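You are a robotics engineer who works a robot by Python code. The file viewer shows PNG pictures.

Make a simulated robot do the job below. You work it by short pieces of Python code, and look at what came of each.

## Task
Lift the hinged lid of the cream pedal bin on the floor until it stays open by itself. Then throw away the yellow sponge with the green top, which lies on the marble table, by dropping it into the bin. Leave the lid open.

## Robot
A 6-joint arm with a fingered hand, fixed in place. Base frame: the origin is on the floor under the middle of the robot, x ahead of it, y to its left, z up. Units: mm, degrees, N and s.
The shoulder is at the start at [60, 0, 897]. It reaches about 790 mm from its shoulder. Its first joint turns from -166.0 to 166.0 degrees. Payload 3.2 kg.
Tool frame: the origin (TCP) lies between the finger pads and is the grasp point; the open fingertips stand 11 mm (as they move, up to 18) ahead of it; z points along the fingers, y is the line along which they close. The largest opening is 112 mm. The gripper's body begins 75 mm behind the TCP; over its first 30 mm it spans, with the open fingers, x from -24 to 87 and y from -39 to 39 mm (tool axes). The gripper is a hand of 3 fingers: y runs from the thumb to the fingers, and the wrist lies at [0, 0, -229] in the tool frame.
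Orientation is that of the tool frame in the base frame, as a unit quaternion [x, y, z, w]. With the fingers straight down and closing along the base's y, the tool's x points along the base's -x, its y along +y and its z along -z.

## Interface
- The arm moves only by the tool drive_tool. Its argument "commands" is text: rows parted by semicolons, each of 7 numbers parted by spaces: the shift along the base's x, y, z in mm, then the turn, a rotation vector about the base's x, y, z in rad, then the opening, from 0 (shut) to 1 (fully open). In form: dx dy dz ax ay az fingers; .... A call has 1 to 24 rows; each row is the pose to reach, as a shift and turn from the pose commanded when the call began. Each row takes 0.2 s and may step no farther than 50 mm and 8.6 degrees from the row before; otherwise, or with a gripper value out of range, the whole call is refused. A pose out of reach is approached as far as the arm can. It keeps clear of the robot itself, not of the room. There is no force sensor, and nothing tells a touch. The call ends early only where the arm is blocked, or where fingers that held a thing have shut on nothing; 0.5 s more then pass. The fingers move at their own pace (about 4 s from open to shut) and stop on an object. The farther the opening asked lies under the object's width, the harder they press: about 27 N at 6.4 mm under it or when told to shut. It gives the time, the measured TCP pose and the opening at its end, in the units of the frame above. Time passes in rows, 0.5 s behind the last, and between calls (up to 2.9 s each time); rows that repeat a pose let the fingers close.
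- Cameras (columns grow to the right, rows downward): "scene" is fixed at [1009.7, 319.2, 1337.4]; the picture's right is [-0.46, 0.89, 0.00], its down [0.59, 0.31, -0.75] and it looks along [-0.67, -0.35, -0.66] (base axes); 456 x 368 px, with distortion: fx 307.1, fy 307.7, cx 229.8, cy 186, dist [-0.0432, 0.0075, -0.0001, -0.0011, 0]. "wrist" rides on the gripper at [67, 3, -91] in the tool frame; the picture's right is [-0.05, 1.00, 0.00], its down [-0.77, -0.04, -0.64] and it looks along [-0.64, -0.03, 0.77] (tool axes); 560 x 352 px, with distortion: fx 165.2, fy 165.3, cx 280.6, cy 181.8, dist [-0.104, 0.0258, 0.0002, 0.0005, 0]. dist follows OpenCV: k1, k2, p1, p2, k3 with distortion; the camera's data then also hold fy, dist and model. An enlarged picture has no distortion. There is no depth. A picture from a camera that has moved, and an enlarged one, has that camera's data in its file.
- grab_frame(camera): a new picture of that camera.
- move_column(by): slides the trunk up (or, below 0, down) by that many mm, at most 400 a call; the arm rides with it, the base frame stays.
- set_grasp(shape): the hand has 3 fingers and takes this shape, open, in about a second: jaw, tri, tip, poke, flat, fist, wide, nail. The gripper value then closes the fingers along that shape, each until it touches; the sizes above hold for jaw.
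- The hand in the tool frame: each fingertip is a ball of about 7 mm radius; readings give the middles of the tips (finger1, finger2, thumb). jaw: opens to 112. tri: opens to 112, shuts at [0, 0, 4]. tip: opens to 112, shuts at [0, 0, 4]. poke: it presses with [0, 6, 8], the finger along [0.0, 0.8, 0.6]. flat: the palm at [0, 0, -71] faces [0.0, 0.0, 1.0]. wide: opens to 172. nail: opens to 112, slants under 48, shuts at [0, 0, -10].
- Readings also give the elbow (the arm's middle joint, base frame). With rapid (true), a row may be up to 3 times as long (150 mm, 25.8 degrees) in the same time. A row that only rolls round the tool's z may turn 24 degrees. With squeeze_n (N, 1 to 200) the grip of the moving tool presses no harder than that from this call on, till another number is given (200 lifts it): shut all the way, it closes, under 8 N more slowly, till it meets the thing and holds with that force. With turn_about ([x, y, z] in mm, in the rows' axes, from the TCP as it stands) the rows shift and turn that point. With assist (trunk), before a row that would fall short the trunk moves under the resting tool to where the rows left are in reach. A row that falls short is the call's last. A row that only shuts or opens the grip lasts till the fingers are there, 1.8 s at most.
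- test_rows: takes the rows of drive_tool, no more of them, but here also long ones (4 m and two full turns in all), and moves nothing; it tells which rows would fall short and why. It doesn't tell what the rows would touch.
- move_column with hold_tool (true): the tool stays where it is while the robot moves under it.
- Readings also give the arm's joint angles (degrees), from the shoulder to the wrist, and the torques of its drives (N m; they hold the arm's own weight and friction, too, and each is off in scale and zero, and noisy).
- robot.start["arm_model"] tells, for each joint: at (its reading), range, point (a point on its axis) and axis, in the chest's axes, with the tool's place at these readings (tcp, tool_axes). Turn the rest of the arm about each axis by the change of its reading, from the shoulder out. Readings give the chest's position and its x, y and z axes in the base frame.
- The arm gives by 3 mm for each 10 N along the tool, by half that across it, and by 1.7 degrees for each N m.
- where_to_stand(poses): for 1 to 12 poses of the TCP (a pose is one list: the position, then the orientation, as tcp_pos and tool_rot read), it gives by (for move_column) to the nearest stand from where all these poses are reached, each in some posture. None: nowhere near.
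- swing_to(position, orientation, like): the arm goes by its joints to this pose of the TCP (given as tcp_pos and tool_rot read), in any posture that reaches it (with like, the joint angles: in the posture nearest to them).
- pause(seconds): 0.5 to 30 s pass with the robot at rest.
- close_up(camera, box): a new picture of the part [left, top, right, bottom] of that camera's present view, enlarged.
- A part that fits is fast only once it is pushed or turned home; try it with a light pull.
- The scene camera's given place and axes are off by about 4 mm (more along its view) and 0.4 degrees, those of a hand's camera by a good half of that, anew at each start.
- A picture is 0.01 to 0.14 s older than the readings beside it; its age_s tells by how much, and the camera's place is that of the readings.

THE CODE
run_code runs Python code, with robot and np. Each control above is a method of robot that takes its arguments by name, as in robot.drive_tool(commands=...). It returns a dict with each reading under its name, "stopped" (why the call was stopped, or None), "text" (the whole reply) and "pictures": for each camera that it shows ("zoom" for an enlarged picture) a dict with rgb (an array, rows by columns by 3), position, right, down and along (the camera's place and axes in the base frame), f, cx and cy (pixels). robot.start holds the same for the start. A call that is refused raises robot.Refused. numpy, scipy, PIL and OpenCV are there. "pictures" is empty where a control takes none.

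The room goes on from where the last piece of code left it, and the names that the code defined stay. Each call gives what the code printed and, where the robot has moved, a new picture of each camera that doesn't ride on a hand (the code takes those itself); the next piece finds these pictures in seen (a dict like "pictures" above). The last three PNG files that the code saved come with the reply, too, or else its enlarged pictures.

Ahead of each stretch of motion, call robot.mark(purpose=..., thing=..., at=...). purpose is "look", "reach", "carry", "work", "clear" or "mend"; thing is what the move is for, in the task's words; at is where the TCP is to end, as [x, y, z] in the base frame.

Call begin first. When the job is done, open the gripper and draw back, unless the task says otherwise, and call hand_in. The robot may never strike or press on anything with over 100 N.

Request:
begin()

```text
The code runs in /workdir/runs/start0.
clock: 0.0
tcp_pos: [361.9, 97.4, 1028.0]
tool_rot: [0.0, 1.0, 0.0, 0.0]
grip_width: 111.8
shape: jaw
fingertips: [[9.9, 62.6, 5.0], [-9.6, 62.0, 4.8], [-0.4, -62.8, 4.4]]
joint angles: [-17.9, 5.5, 0.0, 76.6, -41.5, 121.0, -113.6]
joint torques: [-0.2, -6.57, -0.05, -3.9, 0.01, 0.02, -0.04]
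elbow: [118.2, 16.6, 1189.5]
trunk travel left (down, up): [-380.0, 210.0]
chest position: [-0.4, 1.2, 897.1]
chest axes: [[1.0, -0.0002, 0.0], [0.0002, 1.0, -0.0001], [0.0, 0.0001, 1.0]]
at 0 s; pictures: scene
```

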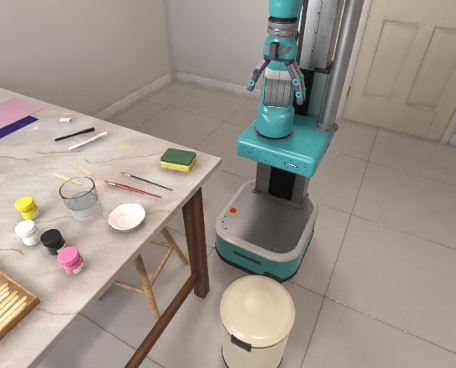

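```python
print({k:v for k,v in robot.start.items() if k not in('pictures','text')})
print({k:v for k,v in robot.start['pictures']['scene'].items() if k!='rgb'})
from PIL import Image
def sv(p,n): Image.fromarray(p['rgb']).save(n)
z1=robot.close_up(camera='scene',box=[200,258,320,368])['pictures']['zoom']; sv(z1,'a.png')
z2=robot.close_up(camera='scene',box=[145,130,225,195])['pictures']['zoom']; sv(z2,'b.png')
w0=robot.grab_frame(camera='wrist')['pictures']['wrist']; sv(w0,'c.png')
for p in (z1,z2,w0): print({k:(v if k!='rgb' else v.shape) for k,v in p.items()})
```

```text
{'stopped': None, 'clock': 0.0, 'tcp_pos': [361.9, 97.4, 1028.0], 'tool_rot': [0.0, 1.0, 0.0, 0.0], 'grip_width': 111.8, 'shape': 'jaw', 'fingertips': [[9.9, 62.6, 5.0], [-9.6, 62.0, 4.8], [-0.4, -62.8, 4.4]], 'joint angles': [-17.9, 5.5, 0.0, 76.6, -41.5, 121.0, -113.6], 'joint torques': [-0.2, -6.57, -0.05, -3.9, 0.01, 0.02, -0.04], 'elbow': [118.2, 16.6, 1189.5], 'trunk travel left (down, up)': [-380.0, 210.0], 'chest position': [-0.4, 1.2, 897.1], 'chest axes': [[1.0, -0.0002, 0.0], [0.0002, 1.0, -0.0001], [0.0, 0.0001, 1.0]], 'arm_model': {'at': [-17.88, 5.53, 0.0, 76.64, -41.48, 121.02, -113.59], 'range': [[-164.0, 164.0], [-84.0, 118.0], [0.0, 0.0], [2.0, 147.0], [-164.0, 164.0], [-164.0, 164.0], [-172.0, 172.0]], 'point': [[60.0, -0.1, -152.2], [60.0, -0.1, 0.1], [68.2, 2.5, 88.4], [119.3, 19.0, 291.2], [193.7, 43.0, 336.2], [361.2, 97.0, 360.4], [361.2, 97.0, 290.4]], 'axis': [[0.0, 0.0001, -1.0], [-0.307, 0.9517, 0.0001], [0.0, 0.0, 0.0], [-0.307, 0.9517, 0.0001], [0.9428, 0.3041, 0.1362], [0.3468, 0.7935, -0.5001], [-0.0001, 0.0002, -1.0]], 'slides': [False, False, False, False, False, False, False], 'tcp': [361.2, 97.1, 131.6], 'tool_axes': [[-1.0, 0.0004, 0.0001], [0.0004, 1.0, 0.0002],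 [-0.0001, 0.0002, -1.0]]}}
{'position': array([1009.7,  319.2, 1337.4]), 'right': array([-0.4626,  0.8866,  0.    ]), 'down': array([ 0.5851,  0.3052, -0.7514]), 'along': array([-0.6661, -0.3476, -0.6599]), 'f': 307.1, 'cx': 229.8, 'cy': 186.0, 'fy': 307.7, 'dist': array([-0.0432,  0.0075, -0.0001, -0.0011,  0.    ]), 'model': 'radial', 'age_s': 0.099}
{'position': array([1009.7,  319.2, 1337.4]), 'right': array([-0.4626,  0.8866,  0.    ]), 'down': array([ 0.5851,  0.3052, -0.7514]), 'along': array([-0.6661, -0.3476, -0.6599]), 'f': 1011.2, 'cx': 125.9, 'cy': -237.3, 'age_s': 0.099, 'rgb': (373, 456, 3)}
{'position': array([1009.7,  319.2, 1337.4]), 'right': array([-0.4626,  0.8866,  0.    ]), 'down': array([ 0.5851,  0.3052, -0.7514]), 'along': array([-0.6661, -0.3476, -0.6599]), 'f': 1743.4, 'cx': 483.0, 'cy': 319.9, 'age_s': 0.099, 'rgb': (373, 456, 3)}
{'position': array([ 295.6,  100. , 1118.5]), 'right': array([ 0.0466,  0.9989, -0.    ]), 'down': array([ 0.7705, -0.0359,  0.6364]), 'along': array([ 0.6357, -0.0297, -0.7713]), 'f': 165.2, 'cx': 280.6, 'cy': 181.8, 'fy': 165.3, 'dist': array([-0.104 ,  0.0258,  0.0002,  0.0005,  0.    ]), 'model': 'radial', 'age_s': 0.118, 'rgb': (352, 560, 3)}
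at 0 s; pictures: a.png, b.png, c.png
```

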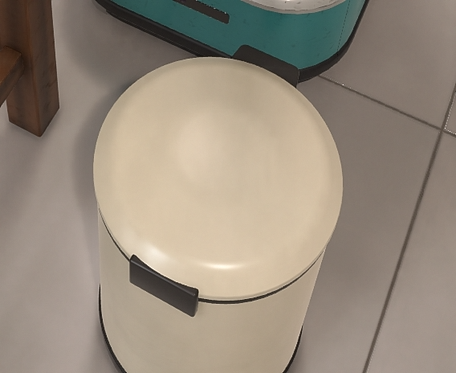

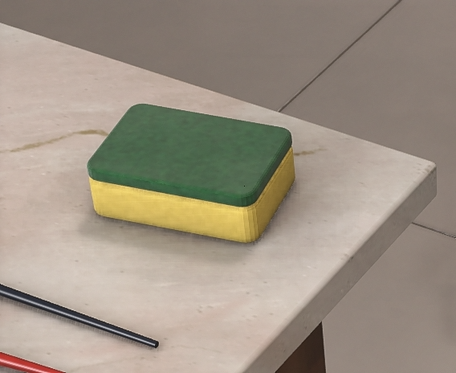

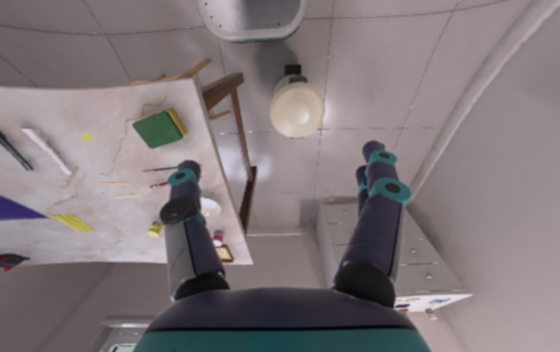

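```python
z3=robot.close_up(camera='wrist',box=[250,55,345,150])['pictures']['zoom']; sv(z3,'a.png')
z4=robot.close_up(camera='wrist',box=[115,90,215,165])['pictures']['zoom']; sv(z4,'b.png')
z5=robot.close_up(camera='scene',box=[250,260,310,305])['pictures']['zoom']; sv(z5,'c.png')
for p in (z3,z4,z5): print({k:(v if k!='rgb' else v.shape) for k,v in p.items()})
```

```text
{'position': array([ 295.6,  100. , 1118.5]), 'right': array([ 0.0466,  0.9989, -0.    ]), 'down': array([ 0.7705, -0.0359,  0.6364]), 'along': array([ 0.6357, -0.0297, -0.7713]), 'f': 554.3, 'cx': 218.6, 'cy': 457.2, 'age_s': 0.118, 'rgb': (350, 560, 3)}
{'position': array([ 295.6,  100. , 1118.5]), 'right': array([ 0.0466,  0.9989, -0.    ]), 'down': array([ 0.7705, -0.0359,  0.6364]), 'along': array([ 0.6357, -0.0297, -0.7713]), 'f': 678.8, 'cx': 796.5, 'cy': 420.5, 'age_s': 0.118, 'rgb': (350, 560, 3)}
{'position': array([1009.7,  319.2, 1337.4]), 'right': array([-0.4626,  0.8866,  0.    ]), 'down': array([ 0.5851,  0.3052, -0.7514]), 'along': array([-0.6661, -0.3476, -0.6599]), 'f': 2302.2, 'cx': -151.9, 'cy': -541.1, 'age_s': 0.099, 'rgb': (373, 456, 3)}
at 0 s; pictures: a.png, b.png, c.png
```

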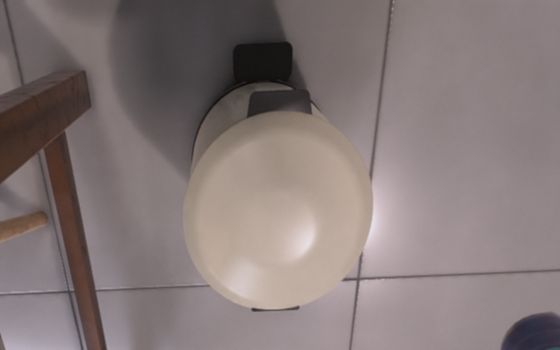

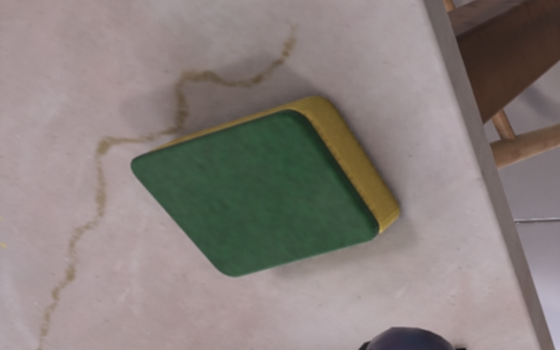

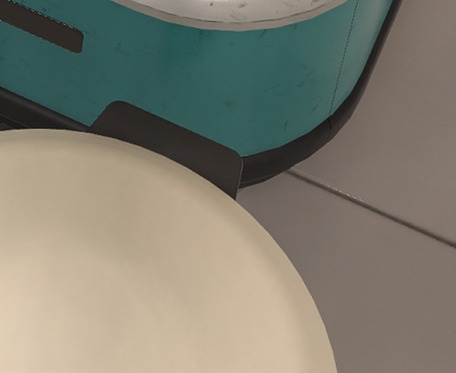

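```python
import cv2
def ray(p,u,v):
    if 'dist' in p:
        K=np.array([[p['f'],0,p['cx']],[0,p.get('fy',p['f']),p['cy']],[0,0,1]])
        x,y=cv2.undistortPointsIter(np.array([[[u,v]]],float),K,np.array(p['dist']),None,None,(3,100,1e-9))[0,0]
    else:
        x=(u-p['cx'])/p['f']; y=(v-p['cy'])/p['f']
    d=x*np.array(p['right'])+y*np.array(p['down'])+np.array(p['along'])
    return np.array(p['position'],float),d/np.linalg.norm(d)
def tri(*obs):
    A=np.zeros((3,3));b=np.zeros(3);R=[]
    for p,u,v in obs:
        o,d=ray(p,u,v);M=np.eye(3)-np.outer(d,d);A+=M;b+=M@o;R.append((M,o))
    X=np.linalg.solve(A,b)
    return X.round(1),[round(float(np.linalg.norm(M@(X-o))),1) for M,o in R]
def onz(p,u,v,z):
    o,d=ray(p,u,v);return (o+d*(z-o[2])/d[2]).round(1)
def proj(p,X):
    X=np.atleast_2d(X)-p['position']
    c=np.stack([X@p['right'],X@p['down'],X@p['along']],1)
    x=c[:,0]/c[:,2];y=c[:,1]/c[:,2]
    if 'dist' in p:
        k1,k2,p1,p2,k3=p['dist'];r2=x*x+y*y;s=1+k1*r2+k2*r2**2+k3*r2**3
        x,y=x*s+2*p1*x*y+p2*(r2+2*x*x),y*s+p1*(r2+2*y*y)+2*p2*x*y
    return np.stack([p['f']*x+p['cx'],p.get('fy',p['f'])*y+p['cy']],1)
print(tri((z5,114,98),(z3,251,90)),tri((z5,245,156),(z3,309,88)))
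print(tri((z1,131,255),(z3,252,310)),tri((z1,197,291),(z3,299,309)))
print('sponge',tri((z2,132,101),(z4,128,159)),tri((z2,295,129),(z4,299,107)),tri((z2,252,200),(z4,379,238)),tri((z2,85,168),(z4,228,280)))
z6=robot.close_up(camera='scene',box=[215,320,275,368])['pictures']['zoom']; sv(z6,'a.png')
z7=robot.close_up(camera='wrist',box=[270,60,325,95])['pictures']['zoom']; sv(z7,'b.png')
z8=robot.close_up(camera='wrist',box=[250,73,345,143])['pictures']['zoom']; sv(z8,'c.png')
```

```text
(array([377.5, 135.4, 351. ]), [1.7, 1.7]) (array([378.4, 203.2, 350.9]), [2.4, 2.4])
(array([644.8, 133.1, 361.1]), [0.9, 0.9]) (array([645.9, 201.4, 362.1]), [1.2, 1.2])
sponge (array([ 389.5, -221.3,  793.8]), [1.4, 1.4]) (array([ 370.6, -127.9,  794.3]), [0.9, 0.9]) (array([ 432.8, -116.7,  794.1]), [1.4, 1.4]) (array([ 451.9, -206.9,  795.4]), [0.3, 0.3])
at 0 s; pictures: a.png, b.png, c.png
```

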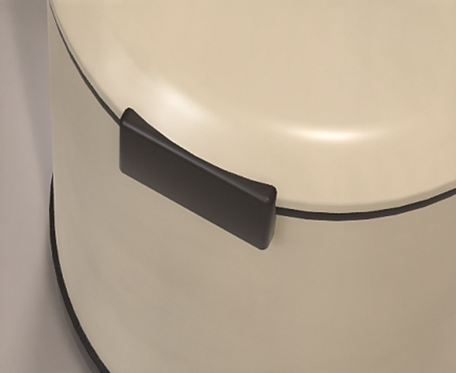

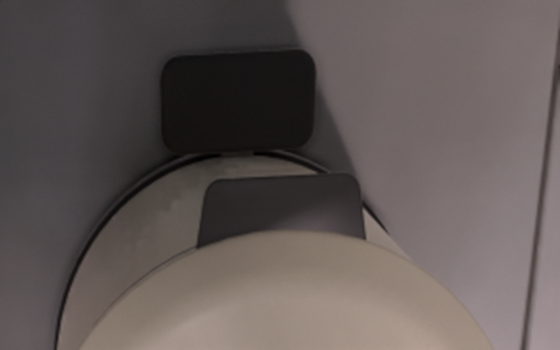

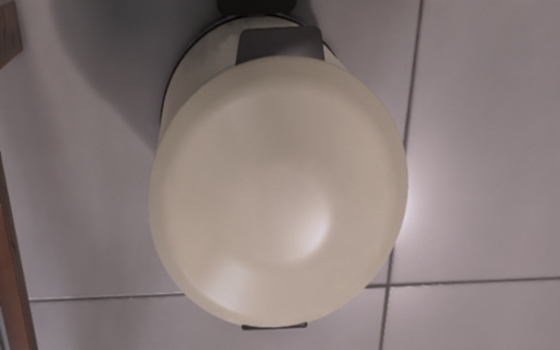

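```python
from scipy.optimize import least_squares
def circ(c,r,z,n=360):
    t=np.linspace(0,2*np.pi,n);return np.stack([c[0]+r*np.cos(t),c[1]+r*np.sin(t),np.full(n,z)],1)
ptsS=[(94,170),(102,125),(130,86),(170,63),(205,57),(250,64),(295,88),(325,125),(342,180),(334,225),(310,262),(275,290),(225,301),(112,235),(98,203)]
ptsW=[(149,200),(160,130),(200,77),(240,61),(280,56),(325,63),(375,95),(403,145),(408,185),(392,255),(350,303),(310,321),(240,325),(195,303),(162,258)]
def res(q):
    C=circ(q[:2],q[2],q[3],1440);r=[]
    for p,pts in((z1,ptsS),(z8,ptsW)):
        U=proj(p,C)
        r+= [np.min(np.linalg.norm(U-np.array(t),axis=1)) for t in pts]
    return r
def res(q):
    r=[]
    for p,pts in((z1,ptsS),(z8,ptsW)):
        for t in pts:
            o,d=ray(p,*t);X=o+d*(q[3]-o[2])/d[2]
            r.append(np.hypot(*(X[:2]-q[:2]))-q[2])
    return r
s=least_squares(res,[523,168,118,350]);print(s.x,np.round(s.fun,1))
# hinge block
for t in [(121,120),(121,170),(267,200),(264,251),(128,108),(275,186)]:
    o,d=ray(z6,*t);print(t,(o+d*(647-o[0])/d[0]).round(1))
# foot
for t in [(55,340),(65,260),(100,205),(160,164),(240,152),(320,165),(385,228)]:
    print(onz(z7,*t,15))
for t in [(50,200),(52,250),(70,310),(103,372)]:
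    print(onz(z6,*t,5))
print('pedal',[onz(z7,*t,25) for t in [(162,53),(315,49),(162,153),(314,148)]])
print('tab',[onz(z7,*t,351) for t in [(205,180),(358,172),(197,248),(365,239),(282,231)]])
print('tab',[onz(z5,*t,351) for t in [(114,98),(245,156),(87,131),(236,200)]])
print(robot.start['text'] if 'text' in robot.start else '')
```

```text
[524.33657721 168.09767024 126.0283522  353.06881731] [-3.1 -1.8 -0.9  0.   0.4  0.3  1.4  0.3  1.  -0.  -0.5  2.1  2.7 -1.4
 -2.1 -1.   4.3  6.   0.9 -2.1 -3.1 -2.8 -2.4 -2.3  1.3  2.1 -0.5  1.
  1.2 -1.1]
(121, 120) [647.  134.3 356.8]
(121, 170) [647.  134.5 306.8]
(267, 200) [647.  200.9 355.2]
(264, 251) [647.  202.1 303.6]
(128, 108) [647.  137.5 371.9]
(275, 186) [647.  203.6 372.3]
[503.7  43.1  15. ]
[456.7  53.4  15. ]
[426.9  78.4  15. ]
[406.4 118.1  15. ]
[402.4 169.2  15. ]
[411.7 220.5  15. ]
[448.4 264.5  15. ]
[572.9  53.    5. ]
[594.9  66.3   5. ]
[616.5  89.1   5. ]
[634.7 118.4   5. ]
pedal [array([349. , 120.8,  25. ]), array([351.3, 214. ,  25. ]), array([399.7, 119.3,  25. ]), array([401.5, 215.3,  25. ])]
tab [array([379.6, 132.5, 351. ]), array([379.8, 200.9, 351. ]), array([405.7, 128.6, 351. ]), array([405.7, 205.6, 351. ]), array([400.8, 167.5, 351. ])]
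tab [array([377. , 136.9, 351. ]), array([377.6, 205.4, 351. ]), array([400.2, 132.4, 351. ]), array([401.9, 209.9, 351. ])]
clock: 0.0
tcp_pos: [361.9, 97.4, 1028.0]
tool_rot: [0.0, 1.0, 0.0, 0.0]
grip_width: 111.8
shape: jaw
fingertips: [[9.9, 62.6, 5.0], [-9.6, 62.0, 4.8], [-0.4, -62.8, 4.4]]
joint angles: [-17.9, 5.5, 0.0, 76.6, -41.5, 121.0, -113.6]
joint torques: [-0.2, -6.57, -0.05, -3.9, 0.01, 0.02, -0.04]
elbow: [118.2, 16.6, 1189.5]
trunk travel left (down, up): [-380.0, 210.0]
chest position: [-0.4, 1.2, 897.1]
chest axes: [[1.0, -0.0002, 0.0], [0.0002, 1.0, -0.0001], [0.0, 0.0001, 1.0]]
at 0 s; pictures: none, as the robot has not moved
```

```python
za=robot.close_up(camera='scene',box=[225,10,335,115])['pictures']['zoom']; sv(za,'a.png')
zb=robot.close_up(camera='scene',box=[190,110,350,300])['pictures']['zoom']; sv(zb,'b.png')
zc=robot.close_up(camera='scene',box=[0,80,240,300])['pictures']['zoom']; sv(zc,'c.png')
```

```text
at 0 s; pictures: a.png, b.png, c.png
```

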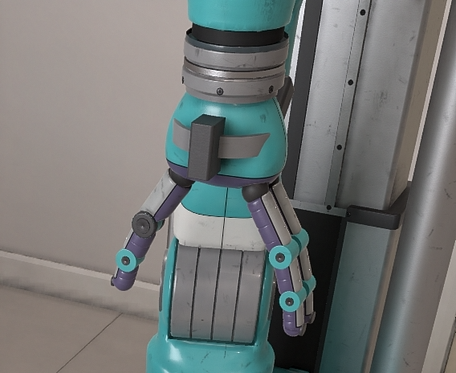

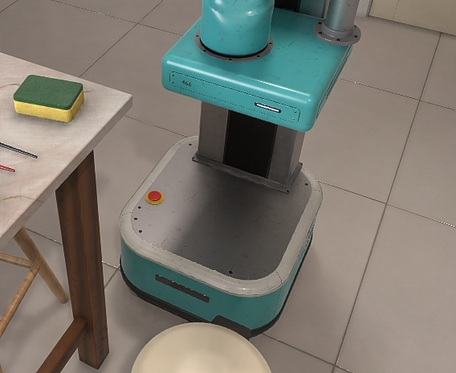

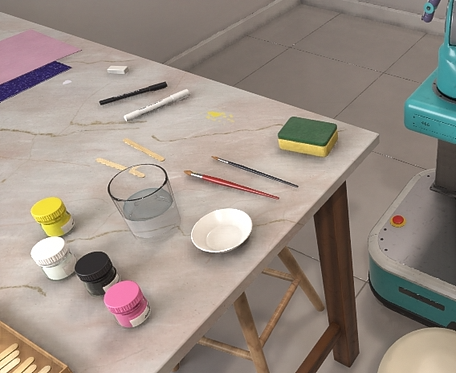

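```python
from scipy.spatial.transform import Rotation as Rot, Slerp
print('table corner',[onz(z2,*t,762) for t in [(436,163),(245,372),(0,22)]],[onz(z4,*t,762) for t in [(428,0),(532,349)]])
print('vein',tri((z2,100,130),(z4,185,77)))
print('sponge bottom',tri((z2,253,245),(z4,401,213)),tri((z2,296,178),(z4,324,95)))
for z in (560,580,600,620,640,660): print(z,proj(zb,[60,0,z]).round(0),[onz(zb,*t,z) for t in [(162,62),(315,105),(355,38)]])
AM=robot.start['arm_model']
q0=np.array(AM['at']);P=np.array(AM['point']);AX=np.array(AM['axis']);RNG=np.array(AM['range'])
idx=[0,1,3,4,5,6]
def fk(q,chest=np.array([-0.4,1.2,897.1])):
    R=np.eye(3);t=np.zeros(3);pts=[]
    for i in idx:
        pts.append(R@P[i]+t+chest)
        a=AX[i]/np.linalg.norm(AX[i]);Ri=Rot.from_rotvec(a*np.radians(q[i]-q0[i])).as_matrix()
        t=t+R@(P[i]-Ri@P[i]);R=R@Ri
    return R@np.array(AM['tcp'])+t+chest,R@np.array(AM['tool_axes']).T,pts
def ik(p,R,q,dz=0):
    ch=np.array([-0.4,1.2,897.1+dz])
    def f(x):
        qq=np.zeros(7);qq[idx]=x;a,b,_=fk(qq,ch)
        return np.r_[a-p,300*Rot.from_matrix(b@R.T).as_rotvec()]
    s=least_squares(f,np.array(q)[idx]);qq=np.zeros(7);qq[idx]=s.x
    return qq,np.linalg.norm(s.fun),fk(qq,ch)[2]
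R0=Rot.from_quat([0,1,0,0])
def ori(tilt,az,roll):
    # roll about base z with fingers down, then tilt fingers forward, then azimuth
    return Rot.from_euler('z',az,degrees=True)*Rot.from_euler('y',-tilt,degrees=True)*Rot.from_euler('z',roll,degrees=True)*R0
H=np.array([642,168,348.])
def tipat(a,r=250,off=-14):
    a=np.radians(a);u=np.array([-np.cos(a),0,np.sin(a)]);n=np.array([np.sin(a),0,np.cos(a)])
    return H+r*u+off*n
np.set_printoptions(suppress=True,linewidth=160)
p0=np.array(robot.start['tcp_pos'])
for dz in (0,-150,-300):
  for tilt,az in ((45,0),(45,-25),(35,0)):
    R=ori(tilt,az,-90);loc=np.array([0,-45,8.])
    q=q0.copy();print('dz',dz,'tilt',tilt,'az',az)
    pe=tipat(0)-R.apply(loc);sl=Slerp([0,1],Rot.concatenate([R0,R]))
    for s_ in np.linspace(0,1,21)[1:]:
        q,e,pts=ik(p0+(pe-p0)*s_,sl(s_).as_matrix(),q,dz*s_)
        if round(s_*20)%5==0: print('  s',s_,q.round(0),round(e,1),pts[2].round(0),pts[4].round(0))
    for a in range(0,101,5):
        q,e,pts=ik(tipat(a)-R.apply(loc),R.as_matrix(),q,dz)
        if a%25==0 and a: print('  a',a,q.round(0),round(e,1),pts[2].round(0),pts[4].round(0))
```

```text
table corner [array([323.5, -68.4, 762. ]), array([516. , -68.3, 762. ]), array([ 319.1, -379.5,  762. ])] [array([336.3, -68.1, 762. ]), array([523.7, -76.5, 762. ])]
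vein (array([ 371.5, -246.6,  737.6]), [22.5, 22.5])
sponge bottom (array([ 432.5, -119.5,  763.1]), [1.3, 1.3]) (array([ 372.3, -131.1,  763.6]), [1.8, 1.8])
560 [[222. 116.]] [array([ -65.4, -205.2,  560. ]), array([-67.4, 162.3, 560. ]), array([-386.7,  174.5,  560. ])]
580 [[223. 108.]] [array([ -37.8, -191.7,  580. ]), array([-39.7, 166.4, 580. ]), array([-350.7,  178.2,  580. ])]
600 [[224. 101.]] [array([ -10.1, -178.3,  600. ]), array([-12. , 170.4, 600. ]), array([-314.8,  182. ,  600. ])]
620 [[225.  93.]] [array([  17.6, -164.8,  620. ]), array([ 15.7, 174.5, 620. ]), array([-278.9,  185.7,  620. ])]
640 [[226.  85.]] [array([  45.2, -151.3,  640. ]), array([ 43.4, 178.5, 640. ]), array([-243. ,  189.4,  640. ])]
660 [[227.  76.]] [array([  72.9, -137.8,  660. ]), array([ 71.1, 182.5, 660. ]), array([-207. ,  193.1,  660. ])]
dz 0 tilt 45 az 0
  s 0.25 [-17.   3.   0. 118. -10.  56. -69.] 0.0 [ 104.   15. 1191.] [ 335.   87. 1087.]
  s 0.5 [-21.  25.   0. 139.  -4. -10. -17.] 0.0 [ 206.   58. 1150.] [304.  95. 908.]
  s 0.75 [-29.  67.   0. 129.  29. -59.  10.] 0.0 [308. 141. 983.] [275. 123. 722.]
  s 1.0 [-40. 103.   0.  89.  51. -64.  27.] 0.0 [273. 182. 796.] [256. 168. 533.]
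  a 25 [-38.  82.   0. 111.  50. -65.  27.] 0.0 [294. 184. 902.] [274. 168. 640.]
  a 50 [-31.  65.   0. 114.  45. -51.  13.] 0.0 [301. 148. 990.] [335. 168. 730.]
  a 75 [-24.  60.   0.  97.  49. -30. -13.] 0.0 [ 309.  114. 1014.] [428. 168. 785.]
  a 100 [-19.  73.   0.  61. 106. -16. -84.] 0.0 [336.  98. 952.] [536. 168. 796.]
dz 0 tilt 45 az -25
  s 0.25 [-19.   1.   0. 120. -14.  53. -57.] 0.0 [  98.   15. 1192.] [ 326.   95. 1087.]
  s 0.5 [ -27.   26.    0.  139. -137.   15.  120.] 0.0 [ 201.   73. 1149.] [290. 119. 906.]
  s 0.75 [ -38.   67.    0.  125. -156.   53.  163.] 0.0 [284. 177. 982.] [268. 165. 720.]
  s 1.0 [ -47.  103.    0.   78. -123.   53.  168.] 0.0 [251. 205. 795.] [269. 225. 533.]
  a 25 [ -45.   82.    0.  100. -127.   54.  169.] 0.0 [271. 210. 903.] [287. 225. 640.]
  a 50 [ -38.   67.    0.  103. -120.   48.  154.] 0.0 [285. 177. 981.] [348. 225. 730.]
  a 75 [ -30.   65.    0.   85. -100.   41.  124.] 0.0 [302. 144. 994.] [441. 225. 785.]
  a 100 [-25.  82.   0.  39. -68.  47.  76.] 0.0 [330. 125. 904.] [549. 225. 796.]
dz 0 tilt 35 az 0
  s 0.25 [-18.   5.   0. 115. -12.  59. -68.] 0.0 [ 114.   19. 1189.] [ 346.   94. 1088.]
  s 0.5 [-21.  26.   0. 133.  24.   2. -50.] 0.0 [ 211.   60. 1147.] [325. 104. 914.]
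  s 0.75 [-27.  64.   0. 124.  23. -41.   3.] 0.0 [308. 130. 998.] [305. 129. 735.]
  s 1.0 [-36.  99.   0.  88.  43. -48.  19.] 0.0 [293. 168. 817.] [293. 168. 554.]
  a 25 [-34.  78.   0. 108.  42. -47.  18.] 0.0 [306. 165. 924.] [310. 168. 661.]
  a 50 [-28.  63.   0. 108.  44. -31.  -2.] 0.0 [ 305.  132. 1003.] [372. 168. 750.]
  a 75 [-22.  61.   0.  88.  85. -15. -59.] 0.0 [ 314.  106. 1012.] [465. 168. 806.]
  a 100 [ -18.   79.    0.   41.  166.  -32. -137.] 0.0 [342.  93. 919.] [573. 168. 816.]
dz -150 tilt 45 az 0
  s 0.25 [-17.   0.   0. 112. -14.  65. -71.] 0.0 [  93.   11. 1155.] [ 335.   87. 1087.]
  s 0.5 [-21.  11.   0. 136.   3.  11. -34.] 0.0 [ 142.   33. 1107.] [304.  95. 908.]
  s 0.75 [-29.  41.   0. 140.  28. -43.  -0.] 0.0 [252. 110. 984.] [275. 123. 722.]
  s 1.0 [-40.  74.   0. 121.  51. -67.  30.] 0.0 [284. 191. 794.] [256. 168. 533.]
  a 25 [-38.  52.   0. 132.  51. -56.  18.] 0.0 [260. 157. 903.] [274. 168. 640.]
  a 50 [-31.  36.   0. 124.  56. -35. -11.] 0.0 [233. 106. 965.] [335. 168. 730.]
  a 75 [-24.  38.   0. 101.  90. -20. -62.] 0.0 [249.  87. 960.] [428. 168. 785.]
  a 100 [ -19.   54.    0.   65.  148.  -26. -123.] 0.0 [305.  87. 893.] [536. 168. 796.]
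dz -150 tilt 45 az -25
  s 0.25 [-19.  -1.   0. 114. -17.  63. -60.] 0.0 [  86.   11. 1156.] [ 326.   95. 1087.]
  s 0.5 [-27.  11.   0. 136. -50.  15.  31.] 0.0 [ 138.   41. 1107.] [290. 119. 906.]
  s 0.75 [ -38.   42.    0.  136. -142.   41.  152.] 0.0 [236. 140. 980.] [268. 165. 720.]
  s 1.0 [ -47.   74.    0.  111. -127.   54.  172.] 0.0 [260. 216. 796.] [269. 225. 533.]
  a 25 [ -45.   53.    0.  121. -118.   50.  158.] 0.0 [243. 182. 896.] [287. 225. 640.]
  a 50 [ -38.   41.    0.  113. -100.   45.  129.] 0.0 [232. 136. 949.] [348. 225. 730.]
  a 75 [-30.  43.   0.  90. -79.  46.  96.] 0.0 [256. 117. 938.] [441. 225. 785.]
  a 100 [-25.  64.   0.  45. -61.  57.  59.] 0.0 [314. 118. 849.] [549. 225. 796.]
dz -150 tilt 35 az 0
  s 0.25 [-18.   2.   0. 110. -16.  69. -71.] 0.0 [ 103.   15. 1154.] [ 346.   94. 1088.]
  s 0.5 [-21.  13.   0. 130.  -3.  21. -32.] 0.0 [ 153.   37. 1102.] [325. 104. 914.]
  s 0.75 [ -27.   40.    0.  134. -166.   25.  157.] 0.0 [250. 100. 991.] [305. 129. 735.]
  s 1.0 [ -36.   70.    0.  118. -163.   49.  174.] 0.0 [295. 169. 817.] [293. 168. 554.]
  a 25 [ -34.   48.    0.  126. -151.   36.  165.] 0.0 [263. 136. 918.] [310. 168. 661.]
  a 50 [ -28.   36.    0.  116. -109.   19.  123.] 0.0 [238.  96. 966.] [372. 168. 750.]
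  a 75 [-22.  41.   0.  90. -44.  24.  49.] 0.0 [261.  84. 950.] [465. 168. 806.]
  a 100 [-18.  63.   0.  42. -28.  49.  14.] 0.0 [324.  87. 852.] [573. 168. 816.]
dz -300 tilt 45 az 0
  s 0.25 [-17.  -1.   0. 105. -17.  75. -74.] 0.0 [  86.    9. 1119.] [ 335.   87. 1087.]
  s 0.5 [-21.   0.   0. 128.  -6.  32. -36.] 0.0 [  92.   14. 1043.] [304.  95. 908.]
  s 0.75 [ -29.   15.    0.  141. -140.   17.  135.] 0.0 [157.  56. 948.] [275. 123. 722.]
  s 1.0 [ -40.   42.    0.  138. -153.   52.  166.] 0.0 [230. 145. 794.] [256. 168. 533.]
  a 25 [ -38.   20.    0.  136. -125.   34.  140.] 0.0 [164.  82. 864.] [274. 168. 640.]
  a 50 [-31.  14.   0. 118. -77.  27.  85.] 0.0 [148.  55. 876.] [335. 168. 730.]
  a 75 [-24.  24.   0.  89. -45.  35.  41.] 0.0 [197.  63. 854.] [428. 168. 785.]
  a 100 [-19.  48.   0.  44. -33.  54.  13.] 0.0 [289.  81. 770.] [536. 168. 796.]
dz -300 tilt 45 az -25
  s 0.25 [-19.  -2.   0. 107. -21.  73. -64.] 0.0 [  80.    8. 1119.] [ 326.   95. 1087.]
  s 0.5 [-27.  -0.   0. 129. -28.  33.  -1.] 0.0 [  90.   16. 1043.] [290. 119. 906.]
  s 0.75 [ -38.   18.    0.  137. -101.   30.  112.] 0.0 [158.  78. 943.] [268. 165. 720.]
  s 1.0 [ -47.   44.    0.  126. -112.   50.  154.] 0.0 [217. 170. 785.] [269. 225. 533.]
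  a 25 [-45.  26.   0. 124. -91.  50. 123.] 0.0 [172. 113. 849.] [287. 225. 640.]
  a 50 [-38.  21.   0. 107. -74.  55.  89.] 0.0 [168.  85. 862.] [348. 225. 730.]
  a 75 [-30.  31.   0.  76. -63.  62.  61.] 0.0 [217.  94. 832.] [441. 225. 785.]
  a 100 [-25.  63.   0.  14. -59.  85.  26.] 9.9 [314. 117. 700.] [539. 220. 791.]
dz -300 tilt 35 az 0
  s 0.25 [-18.   1.   0. 103. -20.  79. -74.] 0.0 [  97.   13. 1117.] [ 346.   94. 1088.]
  s 0.5 [-21.   4.   0. 122.  -9.  41. -36.] 0.0 [ 109.   20. 1040.] [325. 104. 914.]
  s 0.75 [-27.  17.   0. 134. -70.   9.  68.] 0.0 [165.  56. 945.] [305. 129. 735.]
  s 1.0 [ -36.   39.    0.  132. -143.   32.  160.] 0.0 [232. 124. 806.] [293. 168. 554.]
  a 25 [-34.  20.   0. 128. -89.  22. 107.] 0.0 [170.  75. 863.] [310. 168. 661.]
  a 50 [-28.  17.   0. 107. -43.  33.  47.] 0.0 [165.  57. 870.] [372. 168. 750.]
  a 75 [-22.  30.   0.  74. -32.  52.  18.] 0.0 [223.  68. 837.] [465. 168. 806.]
  a 100 [-18.  62.   0.  14. -34.  82.  -5.] 17.0 [322.  86. 708.] [555. 162. 807.]
at 0 s; pictures: none, as the robot has not moved
```

```python
def ease(n,a=0.3):
    t=(np.arange(n)+0.5)/n;v=np.minimum(1,np.minimum(t,1-t)/a);v=np.sin(v*np.pi/2);return np.cumsum(v)/v.sum()
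def bez(C,s):
    C=[np.array(c,float) for c in C]
    while len(C)>1: C=[(1-s)*a+s*b for a,b in zip(C[:-1],C[1:])]
    return C[0]
def bez_len(C,ss):
    T=np.linspace(0,1,400);Q=np.array([bez(C,t) for t in T]);L=np.r_[0,np.cumsum(np.linalg.norm(np.diff(Q,axis=0),axis=1))]
    return [bez(C,np.interp(s*L[-1],L,T)) for s in ss]
cmd={'p':p0.copy(),'R':R0,'g':1.0,'q':q0.copy()}
def rows(path):
    return '; '.join(' '.join(f'{x:.4f}' for x in np.r_[p-cmd['p'],(R*cmd['R'].inv()).as_rotvec(),g]) for p,R,g in path)
def sim(path,q=None,every=3,dz=0):
    q=cmd['q'].copy() if q is None else q;out=[]
    for i,(p,R,g) in enumerate(path):
        q,e,pts=ik(p,R.as_matrix(),q,dz);out.append(q)
        if every and (i%every==every-1 or i==len(path)-1): print(' ',i,p.round(0),q.round(0),round(e,1),'elb',pts[2].round(0),'wr',pts[4].round(0))
    out=np.array(out);print('  maxstep',np.abs(np.diff(out,axis=0)).max(0).round(1),'min',out.min(0).round(0),'max',out.max(0).round(0));return q
Rh=ori(50,-22,25)
print(Rh.as_matrix().round(2),np.degrees((Rh*R0.inv()).magnitude()))
pre=np.array([330,182,400.])
for mid,k in (([380,170,700],1.0),([400,200,700],1.3),([390,220,720],1.4)):
    ss=ease(24);sl=Slerp([0,1],Rot.concatenate([R0,Rh]))
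    path=[(p,sl(min(1,1-(1-min(s,1))**k)),max(0,1-(i+1)/22)) for i,(p,s) in enumerate(zip(bez_len([p0,mid,pre],ss),ss))]
    print(mid,k);q=sim(path)
lift=[(tipat(a),Rh,0) for a in range(0,106,5)]
sim(lift,q)
print(robot.test_rows(commands=rows(path))['text'])
```

```text
[[-0.7   0.09  0.71]
 [-0.17  0.94 -0.29]
 [-0.69 -0.32 -0.64]] 50.08414353745866
[380, 170, 700] 1.0
  2 [363. 104. 997.] [ -20.    4.    0.   86.  -36.  107. -104.] 0.0 elb [ 109.   19. 1190.] wr [ 354.  108. 1225.]
  5 [366. 121. 915.] [-26.   2.   0. 106. -29.  78. -84.] 0.0 elb [ 101.   21. 1191.] wr [ 333.  135. 1141.]
  8 [366. 139. 815.] [-34.   9.   0. 123. -34.  47. -54.] 0.0 elb [ 125.   45. 1184.] wr [ 305.  165. 1034.]
  11 [363. 154. 715.] [-42.  25.   0. 133. -73.  29.   4.] 0.0 elb [ 176.  104. 1151.] wr [274. 191. 922.]
  14 [357. 166. 614.] [ -49.   49.    0.  131. -117.   38.   55.] 0.0 elb [ 219.  187. 1067.] wr [242. 214. 806.]
  17 [346. 175. 514.] [ -57.   73.    0.  118. -126.   52.   68.] 0.0 elb [218. 248. 950.] wr [208. 232. 687.]
  20 [335. 181. 432.] [ -64.   93.    0.  100. -120.   58.   66.] 0.0 elb [189. 265. 849.] wr [179. 244. 586.]
  23 [330. 182. 400.] [ -66.  100.    0.   90. -117.   60.   63.] 0.0 elb [174. 262. 810.] wr [167. 248. 547.]
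  maxstep [ 2.6  8.4  0.   6.9 19.4 10.7 23.2] min [ -66.    2.    0.   78. -126.   29. -113.] max [-18. 100.   0. 133. -29. 119.  68.]
[400, 200, 700] 1.3
  2 [365. 107. 997.] [ -21.    4.    0.   86.  -36.  107. -103.] 0.0 elb [ 109.   20. 1190.] wr [ 353.  112. 1226.]
  5 [372. 129. 917.] [-28.   3.   0. 106. -31.  76. -80.] 0.0 elb [ 102.   24. 1191.] wr [ 330.  147. 1141.]
  8 [375. 151. 817.] [-37.  10.   0. 122. -41.  47. -46.] 0.0 elb [ 128.   53. 1182.] wr [ 300.  183. 1031.]
  11 [373. 169. 716.] [-45.  27.   0. 130. -80.  34.  11.] 0.0 elb [ 177.  119. 1144.] wr [269. 212. 915.]
  14 [366. 180. 615.] [ -53.   51.    0.  128. -115.   43.   52.] 0.0 elb [ 212.  201. 1056.] wr [237. 233. 796.]
  17 [353. 185. 514.] [ -59.   75.    0.  115. -122.   55.   64.] 0.0 elb [210. 255. 940.] wr [204. 245. 677.]
  20 [337. 184. 432.] [ -65.   94.    0.   98. -119.   59.   64.] 0.0 elb [185. 266. 845.] wr [177. 248. 582.]
  23 [330. 182. 400.] [ -66.  100.    0.   90. -117.   60.   63.] 0.0 elb [174. 262. 810.] wr [167. 248. 547.]
  maxstep [ 3.   8.2  0.   6.8 16.2 10.7 20.6] min [ -66.    2.    0.   78. -122.   34. -112.] max [-18. 100.   0. 131. -31. 119.  65.]
[390, 220, 720] 1.4
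  2 [364. 109. 998.] [ -21.    4.    0.   86.  -36.  107. -103.] 0.0 elb [ 108.   20. 1190.] wr [ 352.  115. 1226.]
  5 [369. 136. 918.] [-30.   3.   0. 106. -32.  77. -78.] 0.0 elb [ 101.   25. 1191.] wr [ 325.  155. 1142.]
  8 [371. 162. 819.] [-40.  10.   0. 122. -43.  48. -42.] 0.0 elb [ 126.   57. 1182.] wr [ 292.  195. 1031.]
  11 [368. 180. 718.] [-48.  28.   0. 130. -80.  36.  12.] 0.0 elb [ 172.  127. 1143.] wr [259. 225. 914.]
  14 [361. 189. 616.] [ -55.   52.    0.  127. -112.   45.   51.] 0.0 elb [ 204.  209. 1054.] wr [228. 244. 794.]
  17 [349. 190. 515.] [ -61.   75.    0.  114. -120.   55.   63.] 0.0 elb [202. 259. 939.] wr [198. 252. 675.]
  20 [336. 185. 432.] [ -65.   94.    0.   98. -118.   59.   64.] 0.0 elb [183. 267. 844.] wr [175. 250. 581.]
  23 [330. 182. 400.] [ -66.  100.    0.   90. -117.   60.   63.] 0.0 elb [174. 262. 810.] wr [167. 248. 547.]
  maxstep [ 3.4  8.2  0.   6.7 14.7 10.6 19.1] min [ -66.    2.    0.   78. -120.   36. -112.] max [-18. 100.   0. 130. -32. 119.  64.]
  2 [393. 168. 378.] [ -54.  105.    0.   80. -124.   60.   55.] 0.0 elb [224. 224. 788.] wr [231. 234. 525.]
  5 [410. 168. 441.] [ -51.   92.    0.   94. -128.   61.   56.] 0.0 elb [244. 230. 851.] wr [247. 234. 588.]
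  8 [441. 168. 498.] [ -47.   81.    0.  101. -129.   60.   52.] 0.0 elb [264. 217. 908.] wr [279. 234. 645.]
  11 [487. 168. 545.] [ -41.   74.    0.  101. -127.   56.   43.] 0.0 elb [280. 194. 949.] wr [325. 234. 692.]
  14 [543. 168. 578.] [ -36.   70.    0.   93. -121.   50.   31.] 0.0 elb [294. 171. 966.] wr [381. 234. 725.]
  17 [606. 168. 596.] [ -31.   72.    0.   79. -110.   45.   14.] 0.0 elb [310. 152. 955.] wr [444. 234. 743.]
  20 [672. 168. 597.] [-27.  82.   0.  53. -91.  42. -11.] 0.0 elb [324. 138. 905.] wr [509. 234. 744.]
  21 [693. 168. 593.] [-26.  89.   0.  39. -82.  43. -25.] 0.0 elb [325. 132. 871.] wr [531. 234. 740.]
  maxstep [ 1.8  6.6  0.  14.5  9.5  2.  13.7] min [ -54.   70.    0.   39. -129.   42.  -25.] max [-26. 115.   0. 102. -82.  61.  57.]
every row is in reach
fingertips at the last pose, as now bent (base frame): [[331.0, 237.0, 371.0], [345.0, 240.0, 385.0], [327.0, 121.0, 419.0]]
at 0 s; pictures: scene
```

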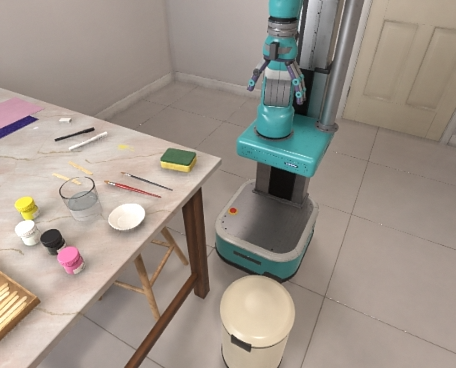

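```python
zd=robot.close_up(camera='scene',box=[228,95,348,185])['pictures']['zoom']; sv(zd,'a.png')
im=cv2.resize(zd['rgb'],None,fx=2,fy=2,interpolation=cv2.INTER_CUBIC)
for z,c in ((745,(255,0,0)),(720,(0,0,255))):
    cv2.polylines(im,[(proj(zd,circ([59.6,1.2],70,z))*2).astype(np.int32)],True,c,1)
Image.fromarray(im).save('a.png')
```

```text
at 0 s; pictures: a.png
```

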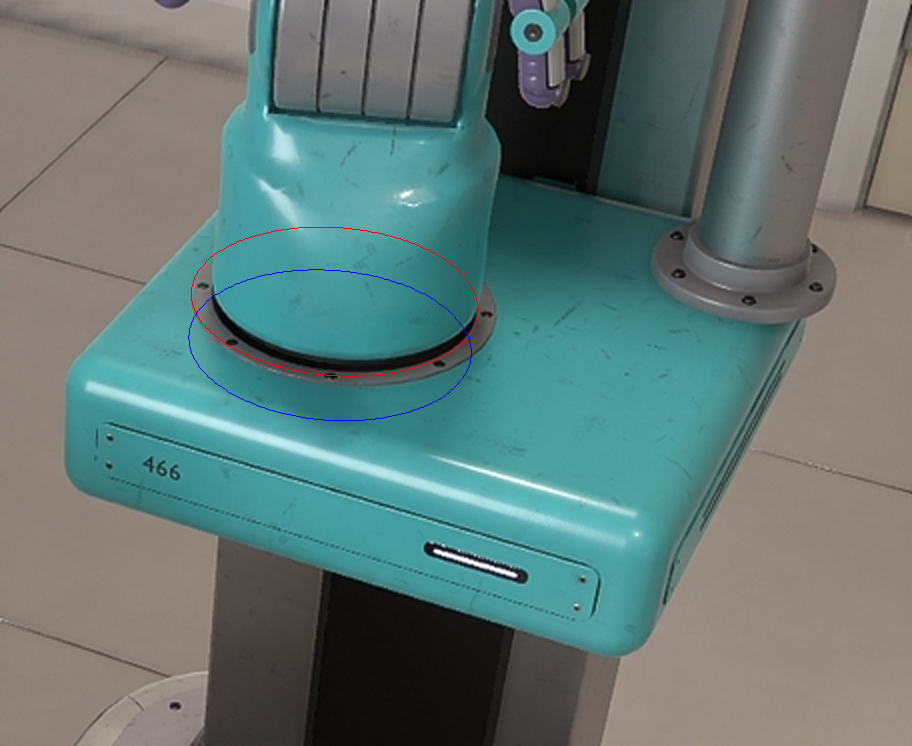

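```python
print([onz(zd,*t,741) for t in [(36,190),(326,266),(402,160)]])
def clear(q,dz):
    tcp,R,pts=fk(q,np.array([-0.4,1.2,897.1+dz]))
    lo=np.array([-150,-88,675+dz]);hi=np.array([185,198,741+dz]);o=[]
    for a,b in ((pts[1],pts[2]),(pts[2],pts[3]),(pts[3],pts[4]),(pts[4],tcp),(tcp+R@[87,0,-75],tcp+R@[87,0,-130])):
        Q=a+(b-a)*np.linspace(0,1,30)[:,None];o.append(np.linalg.norm(Q-np.clip(Q,lo,hi),axis=1).min())
    return np.round(o)
Rh=ori(58,-42,12)
pre=np.array([335,205,360.])
for dz in (-140,-180):
    ps=p0+[0,0,dz];ss=ease(21);sl=Slerp([0,1],Rot.concatenate([R0,Rh]))
    path=[(p,sl(min(1,1-(1-min(s,1))**1.3)),max(0,1-(i+1)/20)) for i,(p,s) in enumerate(zip(bez_len([ps,[365,215,620],pre],ss),ss))]
    print(dz);q=sim(path,dz=dz)
    qq=q0.copy();cl=[]
    for p,R,g in path:
        qq=ik(p,R.as_matrix(),qq,dz)[0];cl.append(clear(qq,dz))
    print(' clear',np.min(cl,0))
    lift=[(tipat(a)-[11,0,10],ori(58,-42+17*min(1,a/95),12-17*min(1,a/95)*0),0) for a in range(0,106,5)]
    sim(lift,q,dz=dz);cl=[]
    for p,R,g in lift:
        qq=ik(p,R.as_matrix(),qq,dz)[0];cl.append(clear(qq,dz))
    print(' clear',np.min(cl,0))
    print(' sponge',ik(np.array([411,-168,860.]),ori(0,0,-78).as_matrix(),q0,dz)[:2],' drop',ik(np.array([515,168,380.]),ori(0,0,-78).as_matrix(),q0,dz)[:2])
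```

```text
[array([179.3, -83.1, 741. ]), array([170.5, 192.4, 741. ]), array([-33.8, 210.1, 741. ])]
-140
  2 [362. 111. 855.] [-23.   3.   0.  88. -37. 105. -98.] 0.0 elb [ 104.   20. 1051.] wr [ 345.  121. 1083.]
  5 [362. 142. 773.] [-35.   2.   0. 108. -38.  75. -61.] 0.0 elb [  96.   27. 1051.] wr [306. 176. 992.]
  8 [359. 170. 678.] [-48.  13.   0. 121. -55.  57. -15.] 0.0 elb [ 127.   76. 1037.] wr [267. 232. 878.]
  11 [354. 191. 581.] [-58.  34.   0. 122. -76.  55.  26.] 0.0 elb [164. 165. 982.] wr [236. 279. 756.]
  14 [347. 203. 483.] [-64.  59.   0. 112. -86.  62.  47.] 0.0 elb [178. 244. 882.] wr [212. 314. 630.]
  17 [339. 206. 395.] [-68.  79.   0.  95. -86.  69.  52.] 0.0 elb [173. 276. 778.] wr [196. 332. 522.]
  20 [335. 205. 360.] [-69.  87.   0.  87. -86.  71.  52.] 0.0 elb [168. 278. 737.] wr [191. 335. 481.]
  maxstep [ 4.6  8.2  0.   7.1  7.7 10.1 15.7] min [ -69.    1.    0.   78.  -86.   54. -112.] max [-18.  87.   0. 123. -36. 119.  52.]
 clear [142. 132. 122. 107.  71.]
  2 [382. 168. 368.] [-59.  85.   0.  93. -98.  69.  57.] 0.0 elb [212. 257. 749.] wr [234. 293. 489.]
  5 [399. 168. 431.] [ -57.   73.    0.  104. -102.   68.   56.] 0.0 elb [219. 247. 811.] wr [245. 286. 552.]
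  8 [430. 168. 488.] [ -53.   63.    0.  109. -106.   68.   50.] 0.0 elb [228. 222. 863.] wr [271. 279. 609.]
  11 [476. 168. 535.] [ -47.   55.    0.  108. -108.   66.   40.] 0.0 elb [239. 193. 897.] wr [312. 271. 656.]
  14 [532. 168. 568.] [ -41.   53.    0.  101. -108.   62.   30.] 0.0 elb [253. 168. 909.] wr [363. 263. 689.]
  17 [595. 168. 586.] [ -35.   55.    0.   89. -106.   57.   19.] 0.0 elb [274. 152. 899.] wr [422. 255. 707.]
  20 [661. 168. 587.] [-30.  63.   0.  70. -99.  52.   5.] 0.0 elb [300. 142. 862.] wr [485. 250. 708.]
  21 [682. 168. 583.] [-29.  67.   0.  61. -95.  51.  -1.] 0.0 elb [309. 140. 840.] wr [506. 250. 704.]
  maxstep [2.1 4.5 0.  8.9 4.2 2.  6.6] min [ -59.   53.    0.   61. -109.   51.   -1.] max [-29.  94.   0. 109. -95.  69.  57.]
 clear [112.  99. 101. 105. 127.]
 sponge (array([ 25.69061759,  20.40127523,   0.        ,  62.42848334, -40.90450773, 119.99789939, -78.59716589]), np.float64(2.7586894549660657e-13))  drop (array([-20.13385694,  76.74056068,   0.        ,  64.71728876, -11.65633672,  44.80433181,  -3.50823727]), np.float64(1.7270789715187619e-12))
-180
  2 [362. 112. 818.] [-23.   3.   0.  87. -37. 106. -98.] 0.0 elb [ 104.   20. 1011.] wr [ 345.  121. 1046.]
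  5 [362. 144. 743.] [-36.   2.   0. 106. -39.  78. -63.] 0.0 elb [  95.   27. 1012.] wr [305. 178. 963.]
  8 [359. 172. 656.] [-48.  11.   0. 119. -54.  60. -20.] 0.0 elb [ 121.   70. 1000.] wr [267. 234. 856.]
  11 [354. 192. 565.] [-58.  30.   0. 122. -73.  58.  20.] 0.0 elb [155. 152. 956.] wr [236. 280. 740.]
  14 [347. 203. 474.] [-64.  53.   0. 114. -84.  63.  43.] 0.0 elb [172. 232. 869.] wr [212. 314. 622.]
  17 [339. 206. 393.] [-68.  72.   0. 101. -86.  69.  51.] 0.0 elb [171. 271. 775.] wr [196. 332. 520.]
  20 [335. 205. 360.] [-69.  80.   0.  94. -86.  71.  52.] 0.0 elb [168. 278. 737.] wr [191. 335. 481.]
  maxstep [ 4.7  7.6  0.   6.7  6.8  9.5 14.6] min [ -69.    1.    0.   78.  -86.   57. -112.] max [-18.  80.   0. 122. -36. 119.  52.]
 clear [156. 154. 128. 107.  75.]
  2 [382. 168. 368.] [-59.  77.   0. 100. -98.  69.  57.] 0.0 elb [211. 255. 749.] wr [234. 293. 489.]
  5 [399. 168. 431.] [ -57.   65.    0.  110. -101.   69.   53.] 0.0 elb [214. 239. 809.] wr [245. 286. 552.]
  8 [430. 168. 488.] [ -53.   55.    0.  113. -104.   68.   45.] 0.0 elb [219. 210. 858.] wr [271. 279. 609.]
  11 [476. 168. 535.] [ -47.   49.    0.  110. -105.   66.   35.] 0.0 elb [226. 179. 888.] wr [312. 271. 656.]
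  14 [532. 168. 568.] [ -41.   47.    0.  103. -105.   62.   24.] 0.0 elb [240. 157. 896.] wr [363. 263. 689.]
  17 [595. 168. 586.] [ -35.   50.    0.   90. -102.   57.   13.] 0.0 elb [262. 143. 883.] wr [422. 255. 707.]
  20 [661. 168. 587.] [-30.  58.   0.  71. -95.  52.  -1.] 0.0 elb [291. 137. 846.] wr [485. 250. 708.]
  21 [682. 168. 583.] [-29.  62.   0.  63. -91.  52.  -7.] 0.0 elb [302. 136. 825.] wr [506. 250. 704.]
  maxstep [2.1 4.3 0.  8.6 3.8 1.9 6.2] min [ -59.   47.    0.   63. -105.   52.   -7.] max [-29.  86.   0. 113. -91.  69.  57.]
 clear [146. 120. 103. 104. 110.]
 sponge (array([ 25.69023931,  24.5362957 ,   0.        ,  46.57122941, -53.91485983, 139.93882932, -91.60866368]), np.float64(4.281166421325974e-11))  drop (array([-20.13434857,  70.15848863,   0.        ,  69.41030182, -12.28541363,  47.03438197,  -4.13797356]), np.float64(3.2861505133430144e-13))
at 0 s; pictures: none, as the robot has not moved
```

```python
def show(r):
    print({k:r[k] for k in ('stopped','clock','tcp_pos','tool_rot','grip_width','fingertips','joint angles','joint torques','chest position') if k in r})
def go(path,**kw):
    r=robot.drive_tool(commands=rows(path),**kw);show(r)
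    p,R,g=path[-1]
    err=np.array(r['tcp_pos'])-p;print('err',err.round(1),round(np.degrees((Rot.from_quat(r['tool_rot'])*R.inv()).magnitude()),2))
    if r['stopped'] or np.linalg.norm(err)>5: print(r['text'])
    cmd.update(p=np.array(p,float),R=R,g=g,q=np.array(r['joint angles']));return r
robot.mark(purpose='reach',thing='tab of the lid of the cream pedal bin',at=[335,205,360])
r=robot.move_column(by=-150);show(r)
DZ=-150
cmd['p']=p0+[0,0,DZ]
ss=ease(21);sl=Slerp([0,1],Rot.concatenate([R0,Rh]))
path=[(p,sl(min(1,1-(1-min(s,1))**1.3)),max(0,1-(i+1)/20)) for i,(p,s) in enumerate(zip(bez_len([cmd['p'],[370,215,620],pre],ss),ss))]
if np.linalg.norm(np.array(r['tcp_pos'])-cmd['p'])<4:
    r=go(path)
    w1=robot.grab_frame(camera='wrist')['pictures']['wrist']; sv(w1,'a.png')
    s1=robot.close_up(camera='scene',box=[240,215,345,305])['pictures']['zoom']; sv(s1,'b.png')
    w1z=robot.close_up(camera='wrist',box=[170,130,370,260])['pictures']['zoom']; sv(w1z,'c.png')
```

```text
{'stopped': None, 'clock': 2.4, 'tcp_pos': [360.5, 97.5, 879.9], 'tool_rot': [0.001, 1.0, 0.0, 0.0], 'grip_width': 111.8, 'fingertips': [[9.9, 62.6, 5.0], [-9.6, 62.0, 4.8], [-0.4, -62.8, 4.4]], 'joint angles': [-18.0, 5.5, 0.0, 76.5, -41.6, 121.2, -113.6], 'joint torques': [0.08, -6.98, -0.14, -3.54, 0.05, -0.03, 0.04], 'chest position': [0.9, 0.4, 747.2]}
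{'stopped': None, 'clock': 7.0, 'tcp_pos': [333.7, 203.7, 360.5], 'tool_rot': [0.227, 0.846, -0.22, 0.429], 'grip_width': 0.0, 'fingertips': [[10.0, 1.2, 2.8], [-10.5, 1.9, 3.5], [0.3, -3.1, 2.2]], 'joint angles': [-68.7, 85.0, 0.0, 89.0, -85.3, 70.5, 52.0], 'joint torques': [-0.23, -12.99, -0.07, -0.66, -0.1, 0.3, 0.04], 'chest position': [0.9, 0.4, 747.2]}
err [-1.3 -1.3  0.5] 0.37
at 7 s; pictures: scene, a.png, b.png, c.png
```

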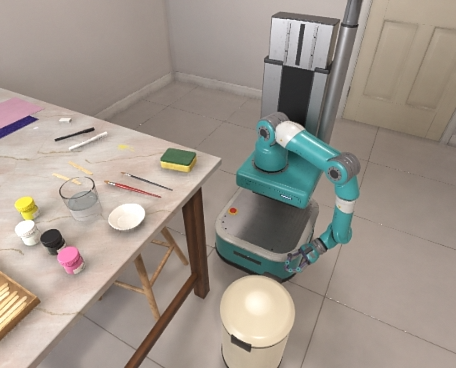

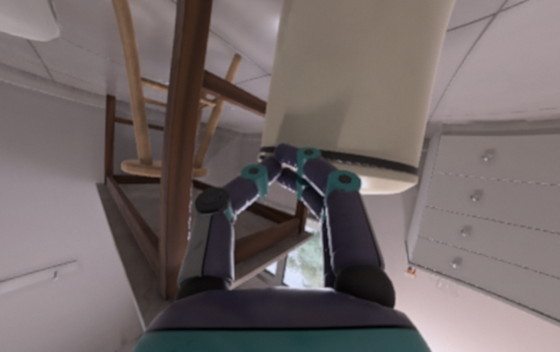

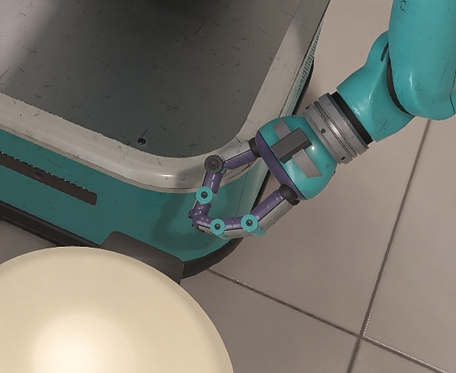

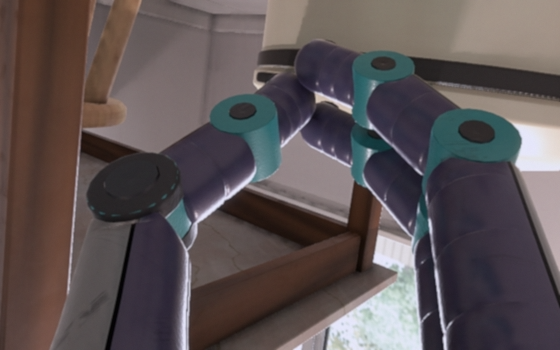

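```python
T1=(np.array(r['tcp_pos']),Rot.from_quat(r['tool_rot']))
def ontool(p,u,v,x,T):
    o,d=ray(p,u,v);o=T[1].inv().apply(o-T[0]);d=T[1].inv().apply(d);return (o+d*(x-o[0])/d[0]).round(1)
print('f1',[ontool(w1z,*t,x,T1) for t,x in [((320,62),10),((383,63),19),((476,131),20)]])
print('th',[ontool(w1z,*t,x,T1) for t,x in [((242,110),9),((131,178),11)]])
print('f2',[ontool(s1,*t,x,T1) for t,x in [((197,215),-10),((218,226),-19),((250,223),-20),((289,194),-10)]])
print('th',[ontool(s1,*t,x,T1) for t,x in [((205,196),-9),((215,164),-11),((254,147),0)]])
print(T1[1].as_matrix().round(2),w1['position'])
w1y=robot.close_up(camera='wrist',box=[300,130,430,210])['pictures']['zoom']
def ov(p,curves,n,k=2):
    im=cv2.resize(p['rgb'],None,fx=k,fy=k,interpolation=cv2.INTER_CUBIC)
    for C,c in curves:
        for u in proj(p,C): 
            if np.all(np.abs(u)<5000): cv2.circle(im,tuple(((u+.5)*k-.5).round().astype(int).tolist()),1,c,-1)
    Image.fromarray(im).save(n)
def seg(*Ps,n=12): return np.vstack([np.linspace(a,b,n) for a,b in zip(Ps[:-1],Ps[1:])])
tab=seg([403,131,351],[378,135,351],[378,203,351],[403,207,351])
ov(w1y,[(tab,(255,0,0)),(circ([523,168],123,350,120),(0,255,0))],'a.png')
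ov(w1z,[(tab,(255,0,0)),(circ([523,168],123,350,120),(0,255,0))],'b.png')
s1b=robot.close_up(camera='scene',box=[265,235,335,295])['pictures']['zoom']; ov(s1b,[(tab,(255,0,0))],'c.png')
```

```text
f1 [array([10. ,  4.4,  9.7]), array([19. , 18.4, -8.1]), array([ 20. ,  30.7, -34.4])]
th [array([  9. , -14.5,  -9.9]), array([ 11. , -32.5, -33.7])]
f2 [array([-10. ,  -0.3,   1. ]), array([-19. ,  20.4, -10.9]), array([-20. ,  33.9, -36.3]), array([-10. ,  29.7, -78. ])]
th [array([ -9. , -10.5, -14.3]), array([-11. , -28.6, -38.1]), array([  0. , -24.4, -75.2])]
[[-0.53  0.57  0.63]
 [ 0.2   0.8  -0.57]
 [-0.83 -0.18 -0.53]] [244.8 271.5 353.7]
at 7 s; pictures: a.png, b.png, c.png
```

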